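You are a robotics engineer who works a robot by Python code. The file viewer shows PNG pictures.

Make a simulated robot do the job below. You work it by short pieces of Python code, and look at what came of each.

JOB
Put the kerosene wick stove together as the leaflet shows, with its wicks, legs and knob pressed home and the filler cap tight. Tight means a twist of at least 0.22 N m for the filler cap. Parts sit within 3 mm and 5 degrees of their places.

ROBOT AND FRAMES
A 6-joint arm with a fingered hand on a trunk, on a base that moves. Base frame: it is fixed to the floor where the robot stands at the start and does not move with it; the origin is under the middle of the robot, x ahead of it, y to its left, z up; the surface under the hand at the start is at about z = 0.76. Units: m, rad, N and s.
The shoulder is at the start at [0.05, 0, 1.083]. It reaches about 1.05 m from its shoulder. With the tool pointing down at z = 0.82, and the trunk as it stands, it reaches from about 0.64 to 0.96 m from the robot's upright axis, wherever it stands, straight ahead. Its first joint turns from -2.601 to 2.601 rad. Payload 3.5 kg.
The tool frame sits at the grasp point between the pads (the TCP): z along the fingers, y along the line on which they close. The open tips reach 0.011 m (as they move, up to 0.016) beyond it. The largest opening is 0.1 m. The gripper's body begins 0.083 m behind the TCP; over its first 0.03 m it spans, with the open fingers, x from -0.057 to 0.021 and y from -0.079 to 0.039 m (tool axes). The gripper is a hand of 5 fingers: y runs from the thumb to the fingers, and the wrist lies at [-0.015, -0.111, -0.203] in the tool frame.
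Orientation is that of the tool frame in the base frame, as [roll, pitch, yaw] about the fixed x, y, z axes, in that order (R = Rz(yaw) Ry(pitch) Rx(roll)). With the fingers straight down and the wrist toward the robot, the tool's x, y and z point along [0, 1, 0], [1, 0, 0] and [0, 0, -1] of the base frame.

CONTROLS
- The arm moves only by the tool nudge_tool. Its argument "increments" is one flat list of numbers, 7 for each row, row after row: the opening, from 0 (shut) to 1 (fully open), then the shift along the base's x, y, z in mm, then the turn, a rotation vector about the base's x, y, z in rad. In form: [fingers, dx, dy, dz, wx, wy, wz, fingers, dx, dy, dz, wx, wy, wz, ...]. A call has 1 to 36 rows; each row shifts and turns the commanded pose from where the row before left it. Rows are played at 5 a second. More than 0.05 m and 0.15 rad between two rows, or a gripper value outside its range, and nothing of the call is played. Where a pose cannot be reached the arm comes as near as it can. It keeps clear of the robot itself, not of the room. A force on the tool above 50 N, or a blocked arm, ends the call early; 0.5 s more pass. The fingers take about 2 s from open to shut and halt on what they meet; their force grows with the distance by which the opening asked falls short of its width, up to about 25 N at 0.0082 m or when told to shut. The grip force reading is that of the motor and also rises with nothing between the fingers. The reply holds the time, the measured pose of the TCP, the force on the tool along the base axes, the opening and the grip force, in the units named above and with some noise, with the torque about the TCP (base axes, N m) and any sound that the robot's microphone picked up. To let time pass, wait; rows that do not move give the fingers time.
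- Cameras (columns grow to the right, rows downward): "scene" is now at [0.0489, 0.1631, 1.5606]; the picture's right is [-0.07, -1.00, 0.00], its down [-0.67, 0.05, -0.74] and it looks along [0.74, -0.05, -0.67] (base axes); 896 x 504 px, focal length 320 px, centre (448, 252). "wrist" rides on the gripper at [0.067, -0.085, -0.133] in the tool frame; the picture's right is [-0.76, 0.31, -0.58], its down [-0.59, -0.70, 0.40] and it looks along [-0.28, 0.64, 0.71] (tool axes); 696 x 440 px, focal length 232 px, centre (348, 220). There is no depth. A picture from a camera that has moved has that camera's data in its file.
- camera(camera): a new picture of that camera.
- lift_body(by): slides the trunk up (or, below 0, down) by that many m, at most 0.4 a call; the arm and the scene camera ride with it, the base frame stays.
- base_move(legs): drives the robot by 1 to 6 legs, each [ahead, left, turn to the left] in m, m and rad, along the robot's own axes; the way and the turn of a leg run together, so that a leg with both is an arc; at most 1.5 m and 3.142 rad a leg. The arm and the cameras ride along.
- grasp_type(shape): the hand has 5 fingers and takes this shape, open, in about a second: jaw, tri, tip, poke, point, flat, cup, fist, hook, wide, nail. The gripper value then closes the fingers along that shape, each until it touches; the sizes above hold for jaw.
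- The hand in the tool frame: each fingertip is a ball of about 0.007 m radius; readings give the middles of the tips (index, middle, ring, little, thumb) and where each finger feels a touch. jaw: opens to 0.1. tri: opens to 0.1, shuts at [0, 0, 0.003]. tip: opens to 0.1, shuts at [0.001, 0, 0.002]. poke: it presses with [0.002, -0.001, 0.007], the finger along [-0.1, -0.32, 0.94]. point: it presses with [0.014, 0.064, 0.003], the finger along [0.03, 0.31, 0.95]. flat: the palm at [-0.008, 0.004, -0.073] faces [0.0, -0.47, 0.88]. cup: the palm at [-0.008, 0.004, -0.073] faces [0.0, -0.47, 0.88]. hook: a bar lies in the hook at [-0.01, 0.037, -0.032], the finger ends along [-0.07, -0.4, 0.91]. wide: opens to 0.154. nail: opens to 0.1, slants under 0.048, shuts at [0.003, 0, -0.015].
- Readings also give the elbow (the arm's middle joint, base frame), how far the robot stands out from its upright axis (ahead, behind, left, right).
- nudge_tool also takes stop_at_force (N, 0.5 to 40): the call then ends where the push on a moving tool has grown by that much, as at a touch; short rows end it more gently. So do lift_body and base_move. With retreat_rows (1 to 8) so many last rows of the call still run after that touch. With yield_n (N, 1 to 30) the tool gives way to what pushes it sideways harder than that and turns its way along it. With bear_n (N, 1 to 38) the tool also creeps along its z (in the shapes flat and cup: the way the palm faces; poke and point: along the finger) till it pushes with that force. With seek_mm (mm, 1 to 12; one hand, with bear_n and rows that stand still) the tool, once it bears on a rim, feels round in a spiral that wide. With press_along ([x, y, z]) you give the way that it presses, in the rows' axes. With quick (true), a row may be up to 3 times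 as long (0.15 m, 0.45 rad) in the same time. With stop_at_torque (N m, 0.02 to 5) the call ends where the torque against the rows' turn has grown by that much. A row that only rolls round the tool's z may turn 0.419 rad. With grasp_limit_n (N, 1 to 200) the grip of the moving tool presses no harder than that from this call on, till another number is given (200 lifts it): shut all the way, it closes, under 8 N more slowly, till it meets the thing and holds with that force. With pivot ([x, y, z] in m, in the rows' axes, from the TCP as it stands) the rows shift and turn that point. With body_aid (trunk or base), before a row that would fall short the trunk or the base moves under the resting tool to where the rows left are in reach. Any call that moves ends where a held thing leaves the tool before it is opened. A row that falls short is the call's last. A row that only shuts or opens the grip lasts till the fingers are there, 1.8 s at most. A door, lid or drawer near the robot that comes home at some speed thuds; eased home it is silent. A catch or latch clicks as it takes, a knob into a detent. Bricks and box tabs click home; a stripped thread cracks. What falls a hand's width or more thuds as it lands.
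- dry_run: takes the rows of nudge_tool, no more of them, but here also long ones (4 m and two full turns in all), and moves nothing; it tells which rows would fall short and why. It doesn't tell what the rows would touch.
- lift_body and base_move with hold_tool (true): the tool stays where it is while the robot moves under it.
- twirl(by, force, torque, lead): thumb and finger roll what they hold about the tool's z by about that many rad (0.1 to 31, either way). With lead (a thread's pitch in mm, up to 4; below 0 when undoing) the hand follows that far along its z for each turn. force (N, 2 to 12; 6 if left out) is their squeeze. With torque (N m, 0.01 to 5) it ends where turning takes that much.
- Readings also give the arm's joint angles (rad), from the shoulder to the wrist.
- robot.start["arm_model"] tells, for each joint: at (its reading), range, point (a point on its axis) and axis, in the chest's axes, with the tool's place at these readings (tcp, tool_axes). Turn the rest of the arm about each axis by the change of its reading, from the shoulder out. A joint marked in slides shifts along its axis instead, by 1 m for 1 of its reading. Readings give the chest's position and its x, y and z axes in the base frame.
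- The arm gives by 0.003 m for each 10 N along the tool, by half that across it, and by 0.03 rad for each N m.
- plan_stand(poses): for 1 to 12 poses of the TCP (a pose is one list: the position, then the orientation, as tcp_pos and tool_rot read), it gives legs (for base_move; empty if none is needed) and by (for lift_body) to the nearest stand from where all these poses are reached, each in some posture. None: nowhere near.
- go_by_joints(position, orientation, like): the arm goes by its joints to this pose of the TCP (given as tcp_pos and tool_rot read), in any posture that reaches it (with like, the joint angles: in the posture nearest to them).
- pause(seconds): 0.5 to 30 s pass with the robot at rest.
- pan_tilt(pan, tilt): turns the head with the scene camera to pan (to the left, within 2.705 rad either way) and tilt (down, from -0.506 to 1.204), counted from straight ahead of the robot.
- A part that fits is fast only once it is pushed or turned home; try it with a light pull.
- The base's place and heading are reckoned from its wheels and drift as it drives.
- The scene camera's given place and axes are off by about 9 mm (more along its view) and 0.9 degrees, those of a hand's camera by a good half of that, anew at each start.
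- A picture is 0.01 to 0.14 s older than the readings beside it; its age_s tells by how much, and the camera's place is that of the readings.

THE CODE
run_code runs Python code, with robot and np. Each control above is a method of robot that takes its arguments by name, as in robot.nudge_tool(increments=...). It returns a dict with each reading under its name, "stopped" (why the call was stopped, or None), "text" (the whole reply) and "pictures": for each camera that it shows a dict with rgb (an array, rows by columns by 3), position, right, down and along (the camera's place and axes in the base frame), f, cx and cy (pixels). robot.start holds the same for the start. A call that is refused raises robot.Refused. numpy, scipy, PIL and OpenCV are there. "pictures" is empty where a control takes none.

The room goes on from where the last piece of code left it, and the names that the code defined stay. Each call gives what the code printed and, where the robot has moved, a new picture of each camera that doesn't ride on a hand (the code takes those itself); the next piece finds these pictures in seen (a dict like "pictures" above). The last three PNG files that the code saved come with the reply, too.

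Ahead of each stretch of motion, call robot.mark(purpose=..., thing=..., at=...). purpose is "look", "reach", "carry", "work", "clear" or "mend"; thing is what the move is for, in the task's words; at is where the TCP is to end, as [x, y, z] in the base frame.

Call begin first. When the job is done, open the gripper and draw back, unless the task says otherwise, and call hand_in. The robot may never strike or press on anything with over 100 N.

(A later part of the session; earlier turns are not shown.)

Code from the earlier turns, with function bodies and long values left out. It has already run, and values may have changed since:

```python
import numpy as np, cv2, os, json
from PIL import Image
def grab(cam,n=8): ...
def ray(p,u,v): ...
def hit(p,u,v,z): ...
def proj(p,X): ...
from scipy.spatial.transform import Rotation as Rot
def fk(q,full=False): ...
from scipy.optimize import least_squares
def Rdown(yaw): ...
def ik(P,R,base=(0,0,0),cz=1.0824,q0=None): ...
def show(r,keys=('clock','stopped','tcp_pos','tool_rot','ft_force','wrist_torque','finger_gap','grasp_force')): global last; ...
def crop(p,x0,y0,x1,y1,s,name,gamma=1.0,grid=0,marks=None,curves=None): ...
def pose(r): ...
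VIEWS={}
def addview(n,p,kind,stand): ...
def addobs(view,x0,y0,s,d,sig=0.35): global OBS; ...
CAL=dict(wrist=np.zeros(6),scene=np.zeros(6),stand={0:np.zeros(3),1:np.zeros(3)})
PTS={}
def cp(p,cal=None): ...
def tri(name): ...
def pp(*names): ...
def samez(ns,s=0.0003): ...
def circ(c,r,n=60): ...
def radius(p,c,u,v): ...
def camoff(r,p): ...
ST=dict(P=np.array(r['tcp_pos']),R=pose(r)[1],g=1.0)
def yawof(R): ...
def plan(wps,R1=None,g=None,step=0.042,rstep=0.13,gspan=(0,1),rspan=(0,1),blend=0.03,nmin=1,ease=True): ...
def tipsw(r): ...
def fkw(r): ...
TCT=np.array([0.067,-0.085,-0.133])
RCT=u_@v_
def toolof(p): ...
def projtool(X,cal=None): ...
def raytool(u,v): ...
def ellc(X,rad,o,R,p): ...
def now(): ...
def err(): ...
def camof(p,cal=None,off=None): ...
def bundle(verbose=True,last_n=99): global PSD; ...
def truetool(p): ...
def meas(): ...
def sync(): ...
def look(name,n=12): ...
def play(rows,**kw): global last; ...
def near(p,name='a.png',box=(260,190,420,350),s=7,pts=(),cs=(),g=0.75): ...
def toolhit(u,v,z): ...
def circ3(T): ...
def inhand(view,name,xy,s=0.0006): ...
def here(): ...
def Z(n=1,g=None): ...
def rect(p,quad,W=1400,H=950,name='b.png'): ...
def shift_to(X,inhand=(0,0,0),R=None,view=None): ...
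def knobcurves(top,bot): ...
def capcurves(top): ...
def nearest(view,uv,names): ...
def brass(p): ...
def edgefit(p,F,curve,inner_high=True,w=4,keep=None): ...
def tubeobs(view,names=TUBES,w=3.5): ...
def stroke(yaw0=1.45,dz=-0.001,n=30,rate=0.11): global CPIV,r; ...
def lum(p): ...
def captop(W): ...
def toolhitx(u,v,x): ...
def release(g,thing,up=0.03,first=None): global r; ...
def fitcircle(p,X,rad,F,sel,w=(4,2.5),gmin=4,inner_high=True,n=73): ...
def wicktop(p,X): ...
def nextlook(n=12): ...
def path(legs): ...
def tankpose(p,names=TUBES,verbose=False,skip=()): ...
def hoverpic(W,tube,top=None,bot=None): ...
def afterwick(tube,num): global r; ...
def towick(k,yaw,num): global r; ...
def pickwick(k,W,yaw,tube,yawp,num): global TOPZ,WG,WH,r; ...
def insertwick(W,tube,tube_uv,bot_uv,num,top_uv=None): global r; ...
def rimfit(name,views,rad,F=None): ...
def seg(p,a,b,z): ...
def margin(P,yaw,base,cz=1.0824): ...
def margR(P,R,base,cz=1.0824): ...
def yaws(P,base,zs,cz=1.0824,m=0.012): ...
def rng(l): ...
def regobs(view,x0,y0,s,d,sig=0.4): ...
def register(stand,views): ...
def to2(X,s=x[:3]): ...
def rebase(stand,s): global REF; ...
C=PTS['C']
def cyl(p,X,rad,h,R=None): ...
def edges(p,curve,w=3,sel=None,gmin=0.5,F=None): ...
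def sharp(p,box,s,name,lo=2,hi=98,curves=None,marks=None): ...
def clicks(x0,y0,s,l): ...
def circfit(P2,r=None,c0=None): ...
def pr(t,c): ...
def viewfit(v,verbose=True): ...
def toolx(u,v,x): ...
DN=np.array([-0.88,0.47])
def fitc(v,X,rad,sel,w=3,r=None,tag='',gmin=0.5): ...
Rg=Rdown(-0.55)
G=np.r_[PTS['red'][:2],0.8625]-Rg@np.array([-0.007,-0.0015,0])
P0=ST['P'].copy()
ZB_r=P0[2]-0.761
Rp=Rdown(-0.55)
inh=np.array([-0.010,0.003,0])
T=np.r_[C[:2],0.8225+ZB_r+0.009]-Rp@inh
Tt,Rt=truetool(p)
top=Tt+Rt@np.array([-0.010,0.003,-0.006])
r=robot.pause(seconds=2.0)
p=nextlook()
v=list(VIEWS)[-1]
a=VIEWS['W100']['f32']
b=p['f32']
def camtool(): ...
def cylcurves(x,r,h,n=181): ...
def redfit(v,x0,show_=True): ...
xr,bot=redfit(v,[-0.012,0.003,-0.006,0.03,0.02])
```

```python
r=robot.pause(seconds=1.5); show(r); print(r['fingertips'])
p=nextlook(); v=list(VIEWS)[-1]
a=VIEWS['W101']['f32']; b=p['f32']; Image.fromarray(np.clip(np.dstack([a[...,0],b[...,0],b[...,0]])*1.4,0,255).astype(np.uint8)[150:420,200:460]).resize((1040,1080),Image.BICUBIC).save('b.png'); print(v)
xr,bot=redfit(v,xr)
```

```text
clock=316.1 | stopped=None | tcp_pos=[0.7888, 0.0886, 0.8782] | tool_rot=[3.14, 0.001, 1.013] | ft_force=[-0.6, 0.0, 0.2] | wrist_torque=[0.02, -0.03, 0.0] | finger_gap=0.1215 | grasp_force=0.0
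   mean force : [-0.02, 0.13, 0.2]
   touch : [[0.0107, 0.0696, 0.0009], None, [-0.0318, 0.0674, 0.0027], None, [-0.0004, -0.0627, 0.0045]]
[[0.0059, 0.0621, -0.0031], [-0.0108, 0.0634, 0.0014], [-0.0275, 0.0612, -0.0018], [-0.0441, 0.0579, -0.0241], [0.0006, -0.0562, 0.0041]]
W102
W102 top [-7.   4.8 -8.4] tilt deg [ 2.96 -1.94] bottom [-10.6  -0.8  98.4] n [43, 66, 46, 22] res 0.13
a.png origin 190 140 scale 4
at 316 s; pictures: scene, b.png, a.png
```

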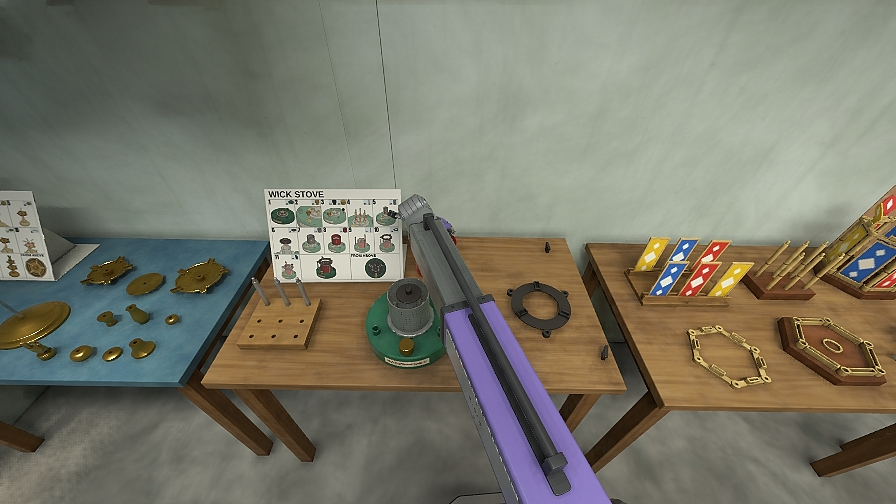

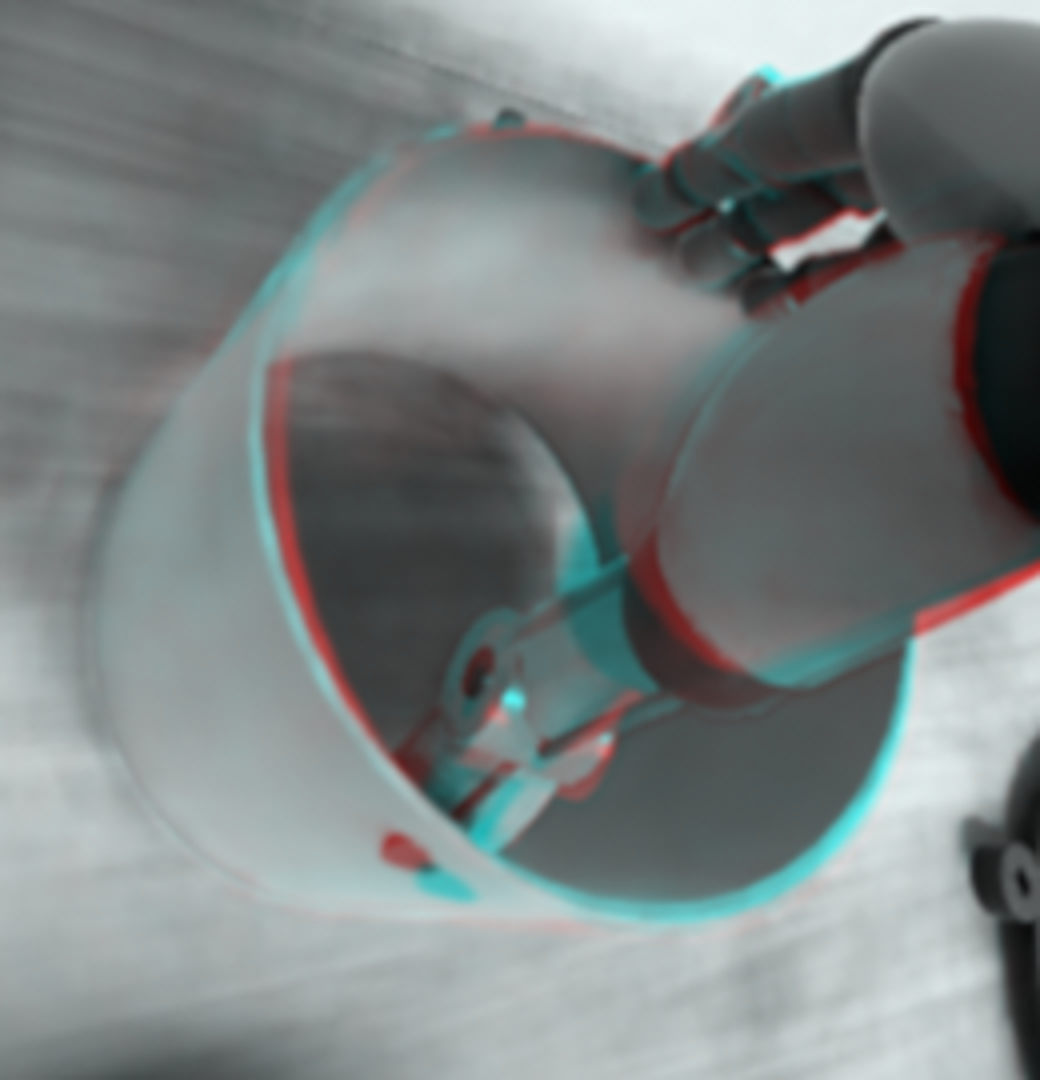

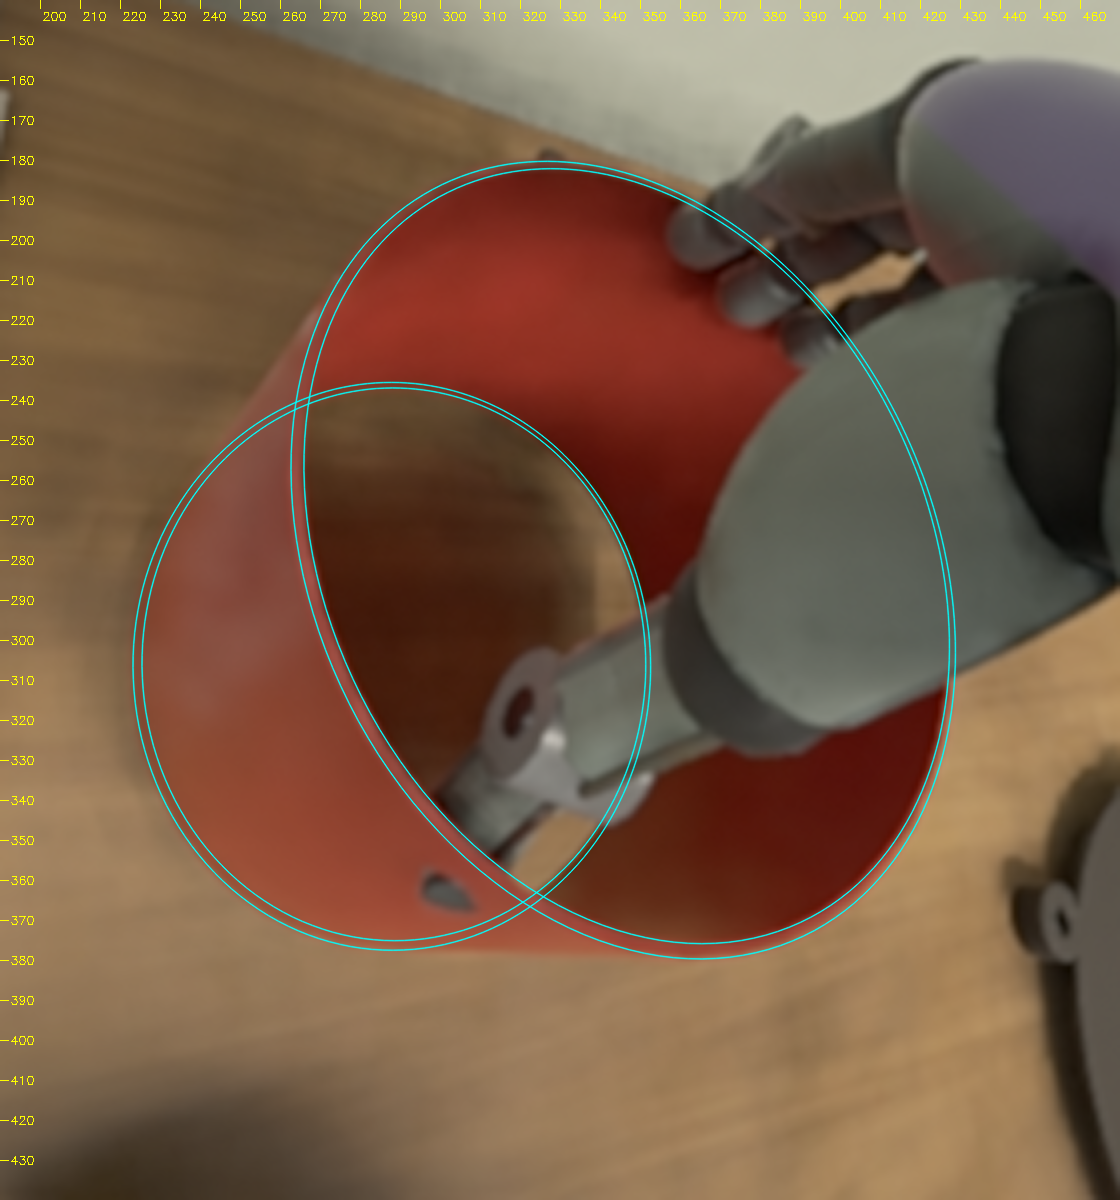

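```python
sync(); P0=ST['P'].copy()
robot.mark(purpose='mend',thing='red shield',at=[float(P0[0]),float(P0[1]),0.8615])
r=play(plan([np.r_[P0[:2],0.8615]],step=0.006)+Z(1,0.58)+Z(2,0.58)); print(r['fingertips'])
p=nextlook(); v=list(VIEWS)[-1]
xr,bot=redfit(v,[-0.010,0,-0.0065,0,0])
```

```text
t=323.1 n=8 P [790.1  87.3 863.6] yaw -0.559 err [ 0.9 -1.4  2.1] [-11. -16.  -1.] F [0.0, -2.2, 4.7] T [-0.34, -0.37, -0.16] gap 0.0476 grip 0.1 
     mean force : [-0.02, -2.13, 4.69]
     touch : [[0.0042, 0.0677, -0.0019], [-0.0071, 0.0688, -0.0001], [-0.0315, 0.0662, 0.0031], None, [-0.0104, -0.065, -0.0006]]
[[0.0051, 0.06, -0.0028], [-0.011, 0.0627, 0.0005], [-0.027, 0.0611, -0.0028], [-0.0441, 0.0579, -0.0241], [-0.0106, -0.059, 0.0002]]
W103 top [-14.4   2.5  -7.7] tilt deg [ 4.89 -1.1 ] bottom [-16.4  -6.6  98.9] n [54, 68, 40, 2] res 0.29
a.png origin 190 140 scale 4
at 324 s; pictures: scene, a.png
```

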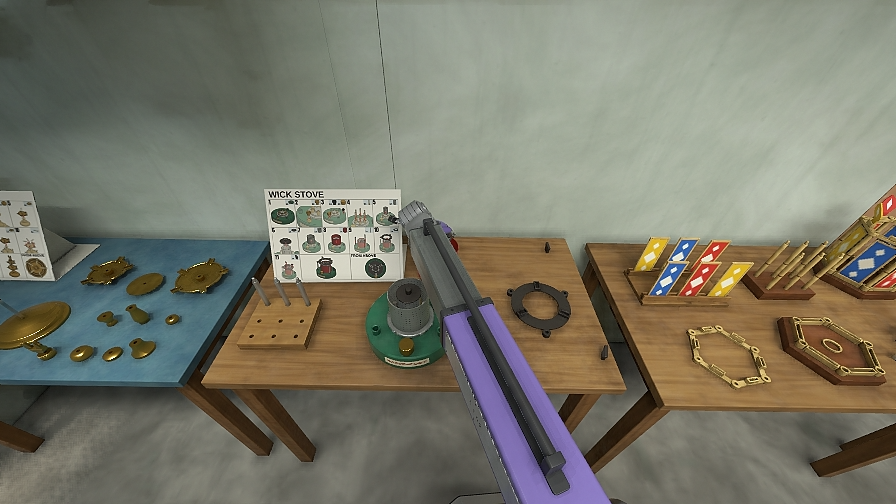

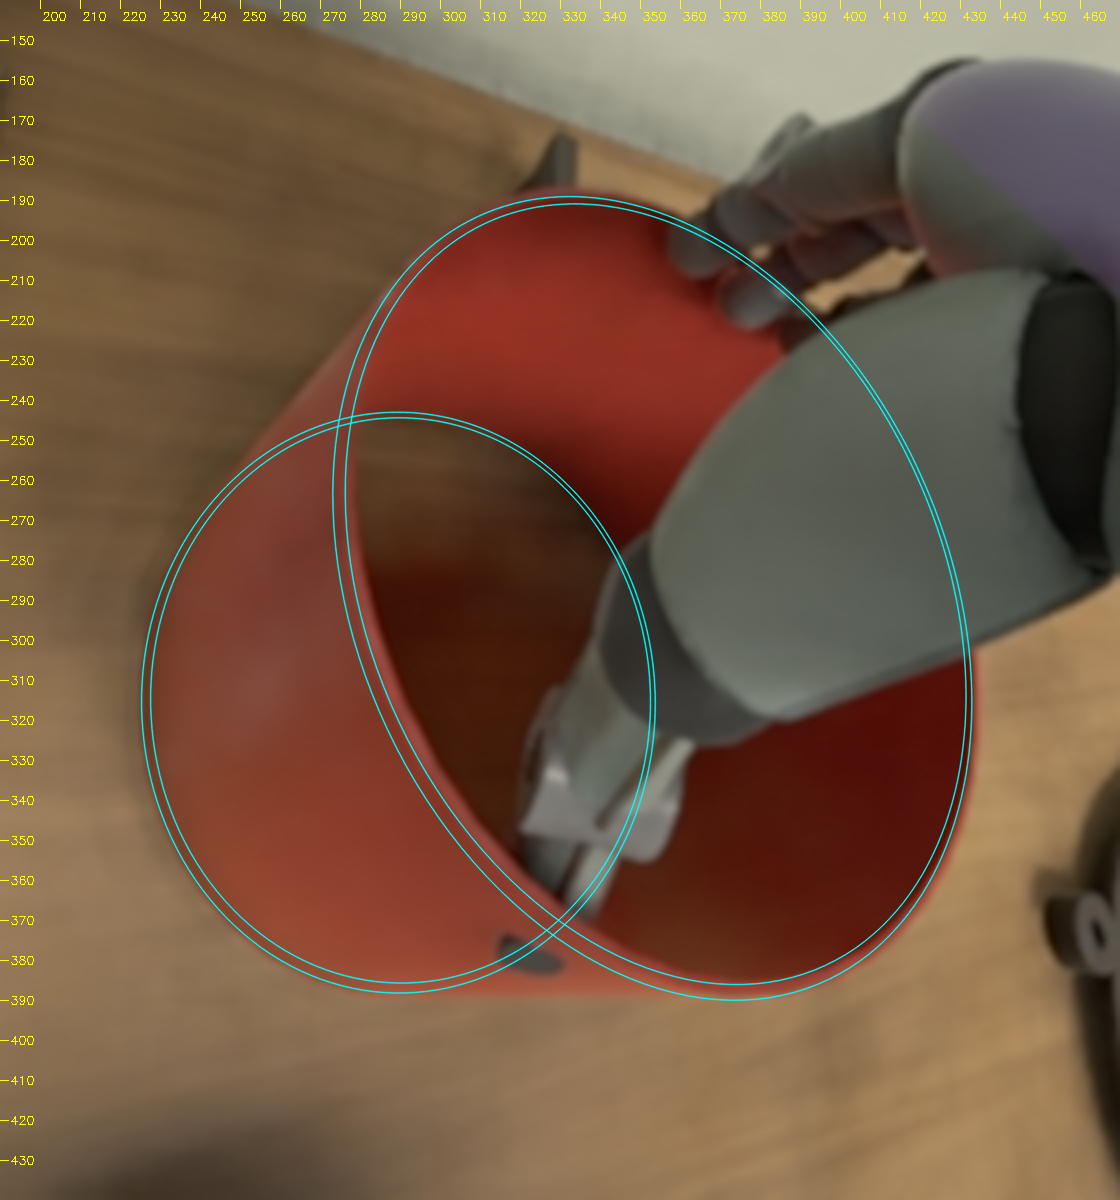

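```python
r=play(Z(1,0.25)); print(r['fingertips'])
p=nextlook(); v=list(VIEWS)[-1]
xr,bot=redfit(v,[-0.015,-0.003,-0.006,0.02,0])
```

```text
t=326.6 n=1 P [789.3  88.5 860.9] yaw -0.554 err [ 0.2 -0.2 -0.6] [-2. -5.  4.] F [-0.7, -0.1, -0.3] T [-0.04, -0.01, -0.01] gap 0.09 grip 0.1 
     mean force : [-0.82, 0.14, 3.32]
     touch : [[0.0062, 0.0667, -0.0032], None, None, None, None]
[[0.0051, 0.06, -0.0028], [-0.0106, 0.0483, 0.0031], [-0.0269, 0.0494, 0.0], [-0.0434, 0.0478, -0.0165], [-0.0006, -0.0422, 0.0042]]
W104 top [-8.1  2.  -8.2] tilt deg [ 0.46 -0.2 ] bottom [-8.5  1.1 98.8] n [44, 65, 46, 21] res 0.12
a.png origin 190 140 scale 4
at 327 s; pictures: scene, a.png
```

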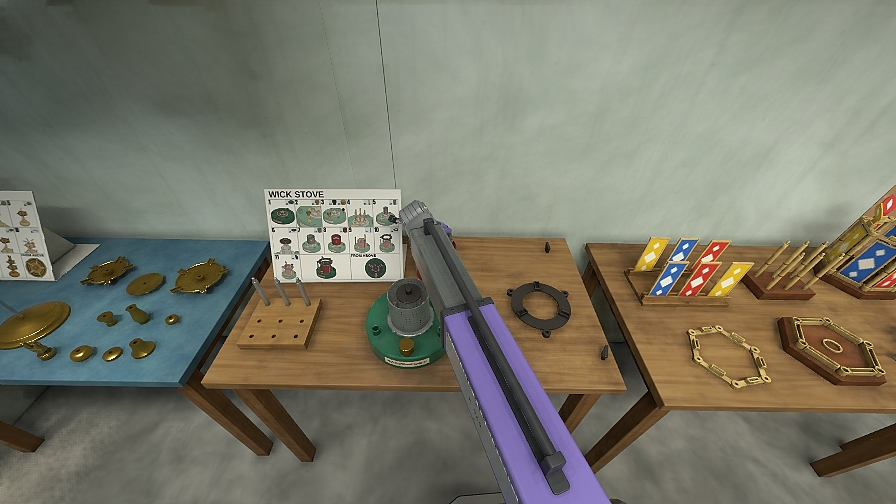

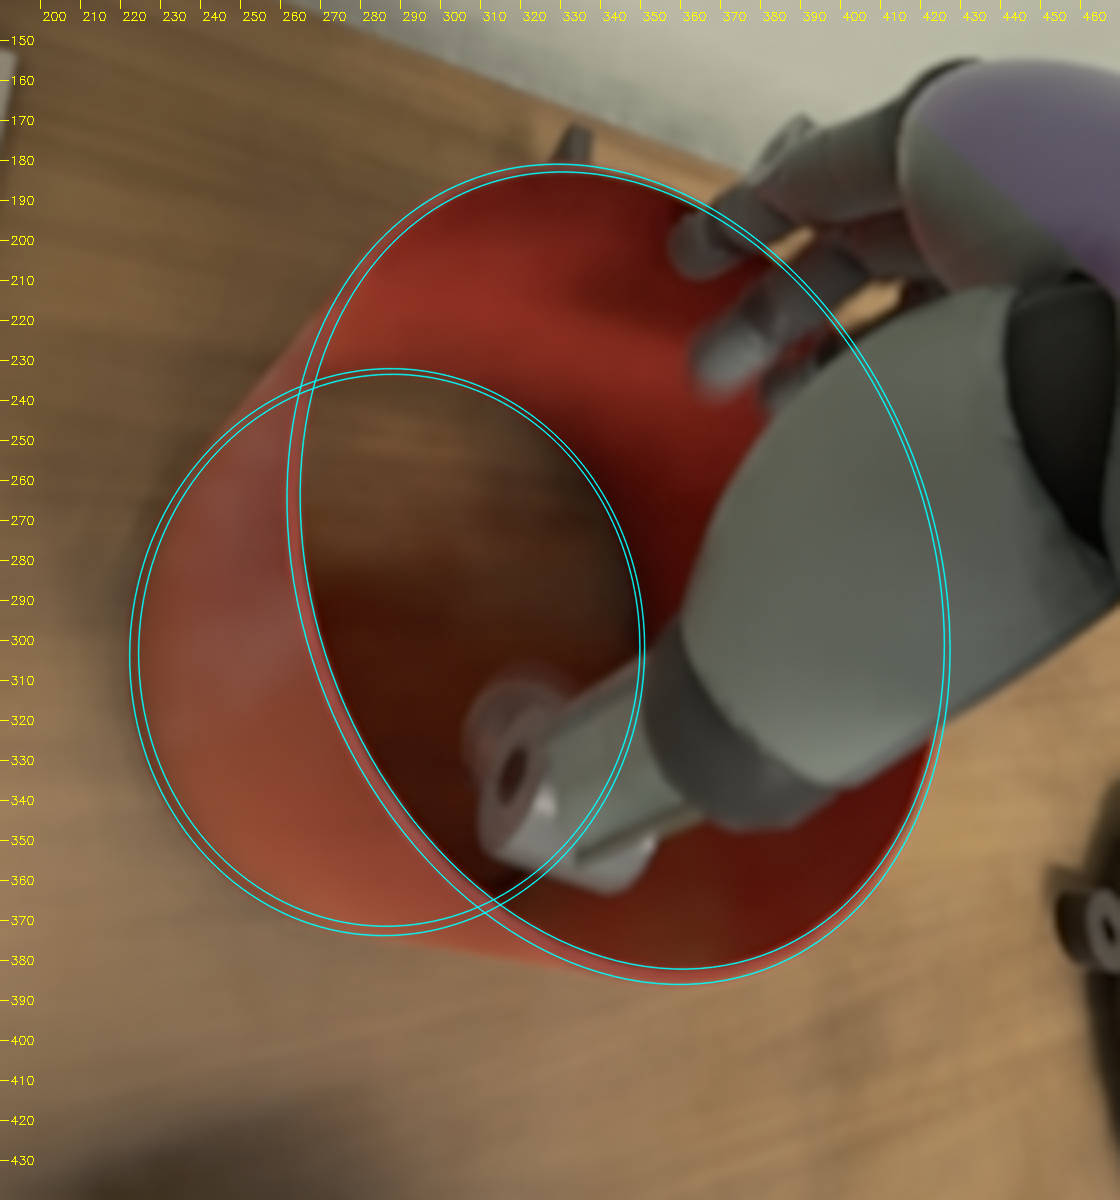

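```python
sync()
r=play(Z(1,0.60)+Z(1,0.665)+Z(2,0.665)); print(r['fingertips'])
p=nextlook(); v=list(VIEWS)[-1]; xr,bot=redfit(v,[-0.008,0.001,-0.008,0,0],False)
r=robot.pause(seconds=2.5); show(r); print(r['fingertips'])
p=nextlook(); v=list(VIEWS)[-1]; xr,bot=redfit(v,xr)
```

```text
t=331.0 n=4 P [789.4  88.1 861.2] yaw -0.556 err [-0.1  0.1  0. ] [ 1.  2. -1.] F [-0.1, 0.2, -0.7] T [0.03, 0.04, 0.02] gap 0.1036 grip 5.0 
     mean force : [-0.13, -0.04, 0.19]
     touch : [None, None, [-0.03, 0.0637, 0.0049], None, None]
[[0.006, 0.0557, -0.0006], [-0.0111, 0.0568, 0.0031], [-0.0265, 0.0571, 0.0002], [-0.0429, 0.0545, -0.0206], [0.0005, -0.0559, 0.0029]]
W105 top [-8.   1.3 -8.1] tilt deg [ 0.34 -0.19] bottom [-8.4  0.6 98.9] n [43, 65, 46, 21] res 0.12
clock=333.6 | stopped=None | tcp_pos=[0.7891, 0.0883, 0.8614] | tool_rot=[3.138, 0.001, 1.016] | ft_force=[0.3, -0.1, -0.1] | wrist_torque=[-0.12, -0.13, -0.03] | finger_gap=0.1054 | grasp_force=0.0
   mean force : [0.35, 0.11, 0.01]
   touch : [None, None, [-0.032, 0.0628, -0.0013], None, [0.0032, -0.0656, 0.0018]]
[[0.0063, 0.0575, -0.0017], [-0.0106, 0.0581, 0.0034], [-0.027, 0.0559, -0.0004], [-0.0429, 0.0545, -0.0206], [0.0006, -0.0589, 0.001]]
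W106 top [-8.4 -0.3 -8.3] tilt deg [ 0.54 -0.15] bottom [-8.7 -1.3 98.7] n [46, 65, 45, 21] res 0.15
a.png origin 190 140 scale 4
at 334 s; pictures: scene, a.png
```

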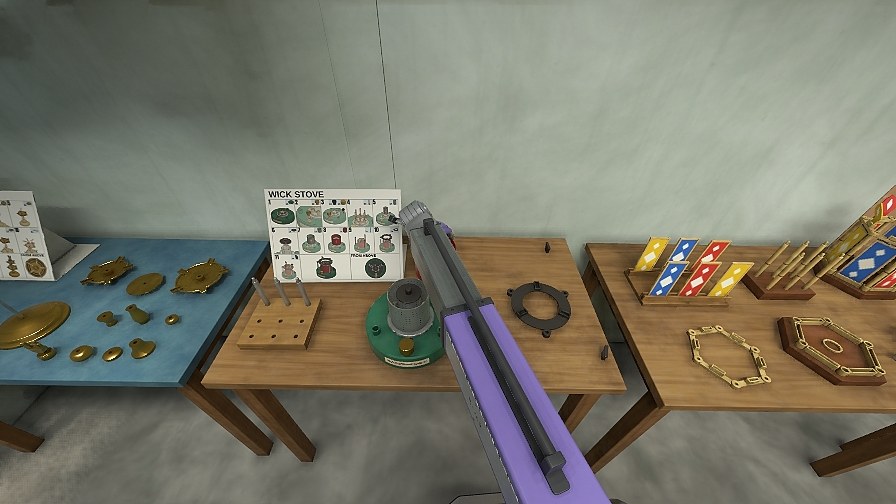

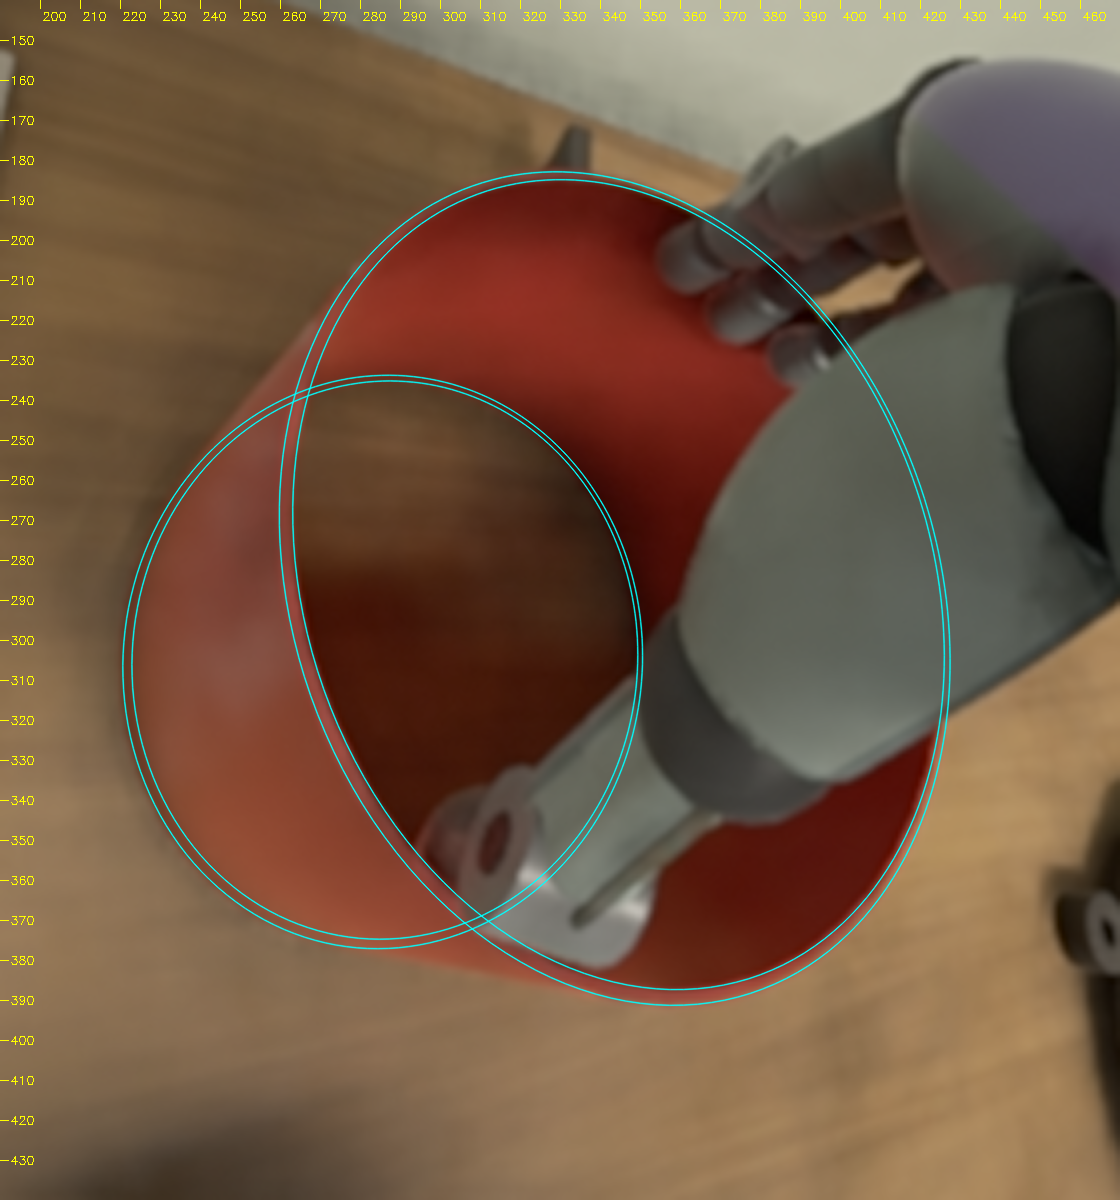

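```python
r=play(Z(1,0.688)+Z(3,0.688)); print(r['fingertips'])
r=robot.pause(seconds=2.0); show(r); print(r['fingertips'])
p=nextlook(); v=list(VIEWS)[-1]; xr,bot=redfit(v,xr)
```

```text
t=334.9 n=4 P [789.3  88.7 861.7] yaw -0.556 err [-0.2  0.6  0.6] [ 1.  2. -1.] F [-1.1, 0.2, 0.1] T [0.01, 0.0, 0.0] gap 0.0881 grip 0.0 
     mean force : [-0.17, 0.24, -0.08]
     touch : [None, None, [-0.0316, 0.0673, 0.0032], None, None]
[[0.0059, 0.0465, 0.0015], [-0.0113, 0.052, 0.0042], [-0.0263, 0.0607, -0.0013], [-0.043, 0.0569, -0.022], [0.0012, -0.0368, 0.0041]]
clock=336.9 | stopped=None | tcp_pos=[0.7891, 0.0884, 0.8614] | tool_rot=[3.136, 0.002, 1.016] | ft_force=[-0.3, 0.1, -0.6] | wrist_torque=[-0.13, -0.11, -0.03] | finger_gap=0.1163 | grasp_force=0.1
   mean force : [0.48, -0.41, -0.03]
   touch : [[0.0103, 0.0652, 0.0027], [-0.0076, 0.0672, 0.0011], [-0.0313, 0.0628, -0.001], None, [0.002, -0.0658, 0.0002]]
[[0.0059, 0.0583, -0.0014], [-0.0107, 0.0592, 0.0019], [-0.0272, 0.0575, -0.0001], [-0.043, 0.0569, -0.022], [-0.0006, -0.058, 0.0016]]
W107 top [-8.3  0.3 -9. ] tilt deg [1.23 0.01] bottom [-8.3 -2.  98. ] n [46, 64, 45, 20] res 0.12
a.png origin 190 140 scale 4
at 337 s; pictures: scene, a.png
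```

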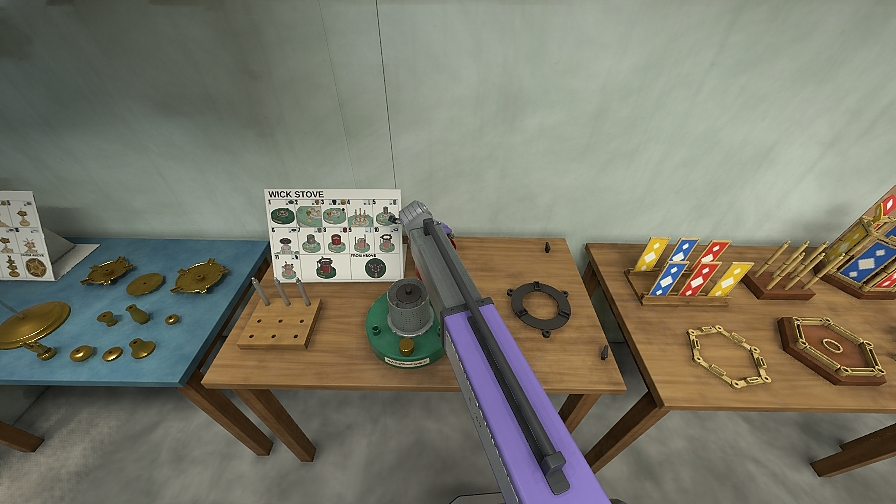

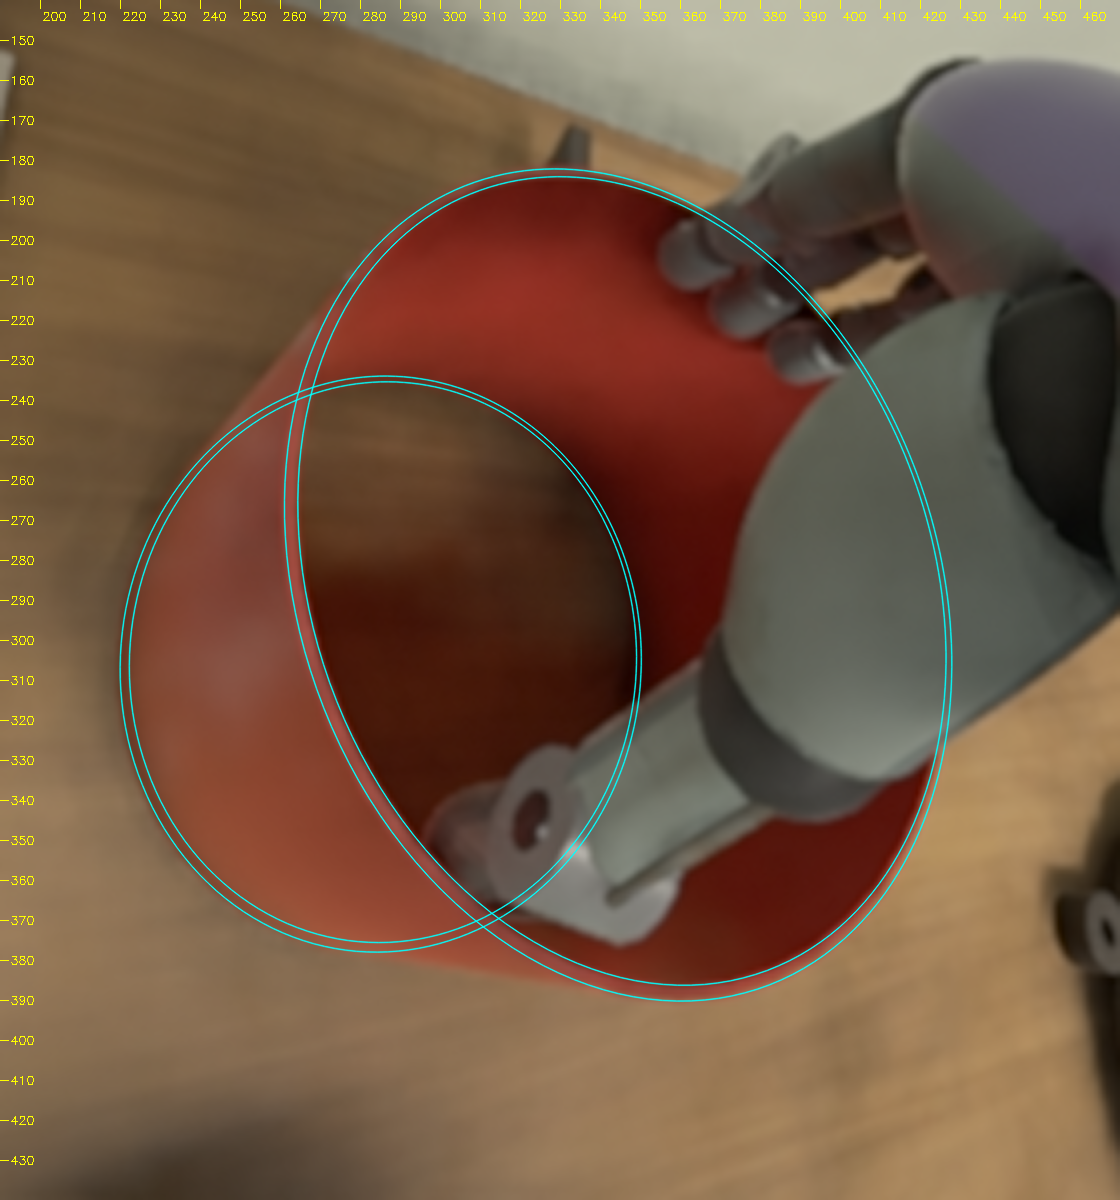

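```python
r=play(Z(1,0.30),grasp_limit_n=25); print(r['fingertips'])
p=nextlook(); v=list(VIEWS)[-1]; xr,bot=redfit(v,xr)
Tt,Rt=truetool(p); print('world top',((Tt+Rt@xr[:3])*1000).round(1),'bottom',((Tt+Rt@bot)*1000).round(1))
```

```text
t=342.9 n=1 P [789.3  87.1 861.6] yaw -0.555 err [-0.2 -1.   0.5] [ 2.  2. -1.] F [0.2, 0.4, 0.0] T [0.06, -0.01, 0.0] gap 0.1149 grip 0.0 
     mean force : [-0.19, 0.02, -0.05]
     touch : [None, None, [-0.0324, 0.0677, 0.002], None, [0.0012, -0.0618, 0.0011]]
[[0.0069, 0.0599, -0.0011], [-0.0107, 0.0592, 0.0019], [-0.0281, 0.0612, -0.0017], [-0.043, 0.0569, -0.022], [-0.003, -0.0538, 0.001]]
W108 top [-10.2   4.3  -8.7] tilt deg [-0.35 -0.41] bottom [-11.    5.   98.3] n [38, 65, 50, 22] res 0.17
a.png origin 190 140 scale 4
world top [787.5  76.1 870.4] bottom [787.8  75.2 763.4]
at 343 s; pictures: scene, a.png
```

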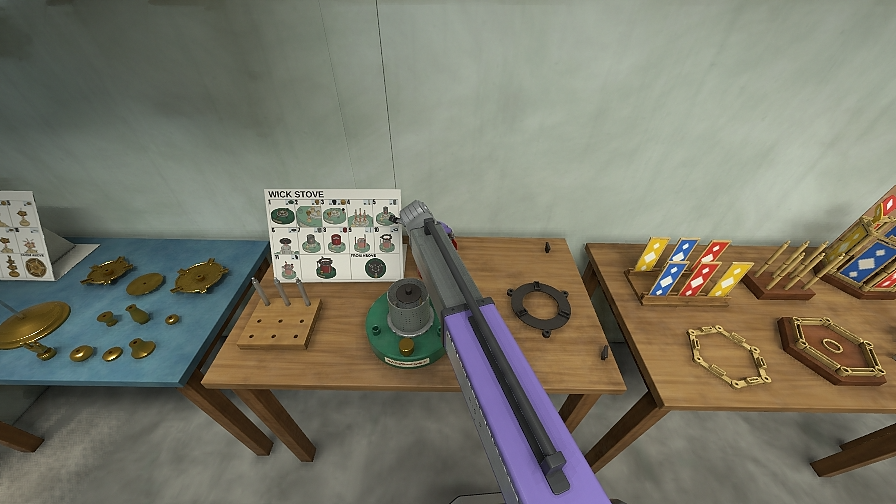

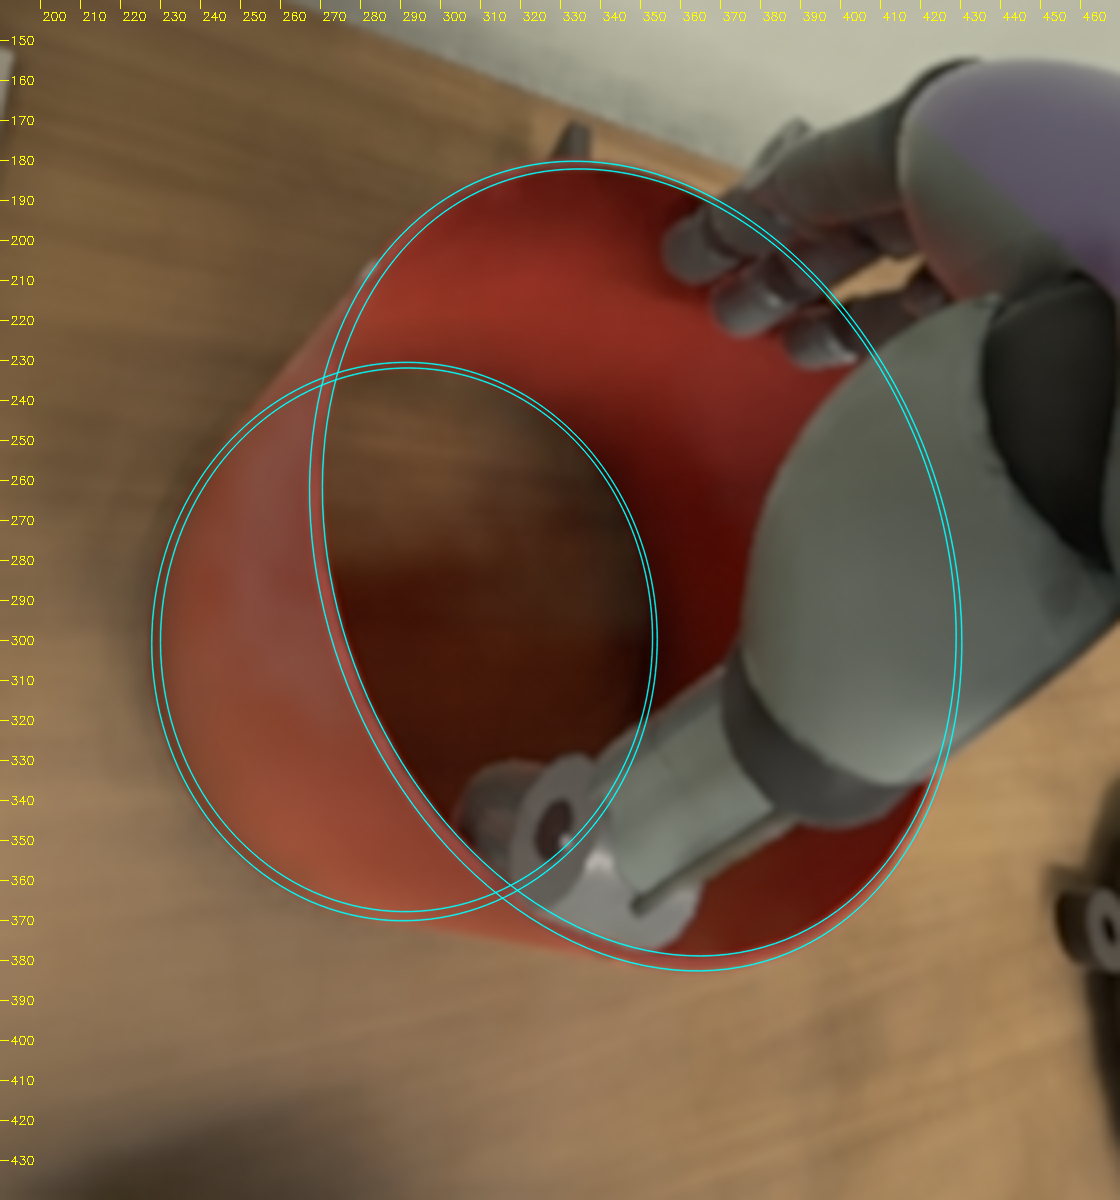

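```python
r=play(Z(1,0.22)+Z(2,0.22)); print(r['fingertips'])
p=nextlook(); v=list(VIEWS)[-1]; xr,bot=redfit(v,xr)
Tt,Rt=truetool(p); print('world top',((Tt+Rt@xr[:3])*1000).round(1),'bottom',((Tt+Rt@bot)*1000).round(1))
```

```text
t=348.9 n=3 P [789.3  87.  861.9] yaw -0.555 err [-0.2 -1.1  0.8] [ 2.  2. -0.] F [1.1, -1.6, 0.6] T [0.06, 0.07, 0.04] gap 0.1155 grip 0.0 
     mean force : [0.05, -0.06, 0.02]
     touch : [None, None, [-0.0315, 0.0673, 0.0026], None, [0.0025, -0.062, 0.0011]]
[[0.0069, 0.0599, -0.0011], [-0.0107, 0.0592, 0.0019], [-0.0277, 0.0598, -0.0008], [-0.043, 0.0569, -0.022], [-0.0019, -0.054, 0.0013]]
W109 top [-9.7  3.8 -8. ] tilt deg [-0.07 -0.35] bottom [-10.4   3.9  99. ] n [40, 65, 48, 21] res 0.15
a.png origin 190 140 scale 4
world top [787.3  76.7 869.9] bottom [787.2  76.1 762.9]
at 349 s; pictures: scene, a.png
```

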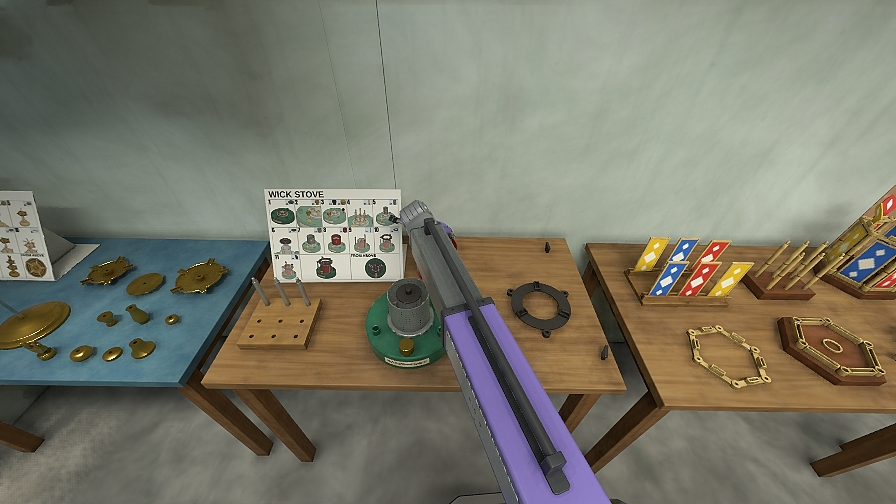

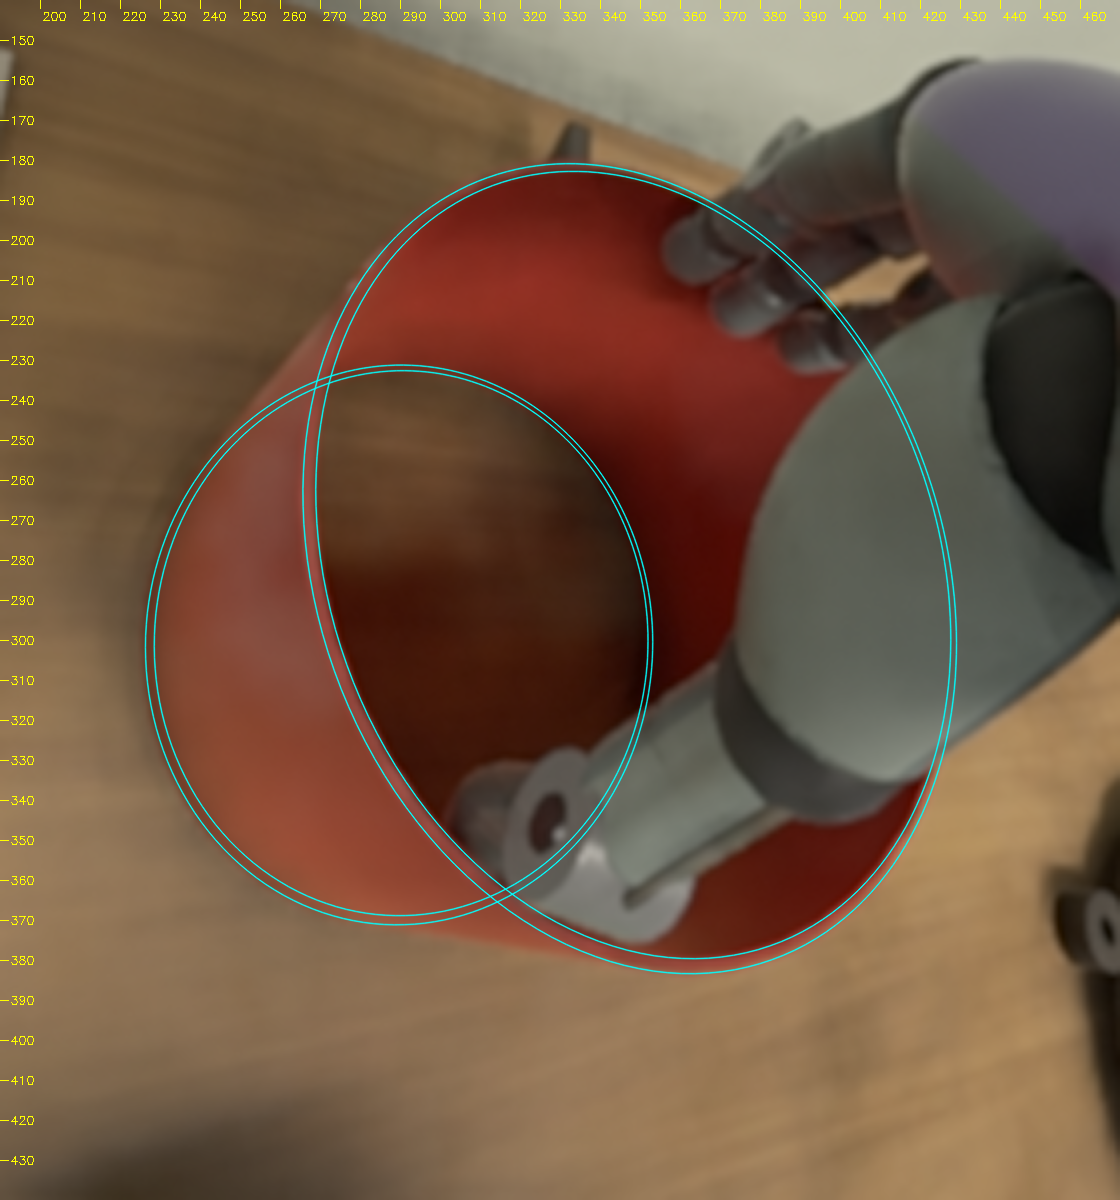

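```python
r=robot.grasp_type(shape='tri'); show(r); print(r['fingertips']); ST['g']=1.0
p=nextlook(); v=list(VIEWS)[-1]; xr,bot=redfit(v,xr)
Tt,Rt=truetool(p); print('world top',((Tt+Rt@xr[:3])*1000).round(1),'bottom',((Tt+Rt@bot)*1000).round(1))
```

```text
clock=349.8 | stopped=None | tcp_pos=[0.7886, 0.0873, 0.8619] | tool_rot=[3.14, -0.001, 1.015] | ft_force=[0.1, -0.1, 0.7] | wrist_torque=[0.0, 0.03, 0.0] | finger_gap=0.0983 | grasp_force=0.1
[[0.007, 0.0551, -0.0003], [-0.0087, 0.0593, 0.0044], [-0.0242, -0.0149, -0.0369], [-0.0348, -0.0136, -0.0418], [-0.0001, -0.056, 0.0027]]
W110 top [-8.5  1.  -5.5] tilt deg [ 0.36 -0.14] bottom [ -8.8   0.3 101.5] n [44, 62, 45, 21] res 0.19
a.png origin 190 140 scale 4
world top [785.5  79.4 867.6] bottom [785.1  79.4 760.6]
at 350 s; pictures: scene, a.png
```

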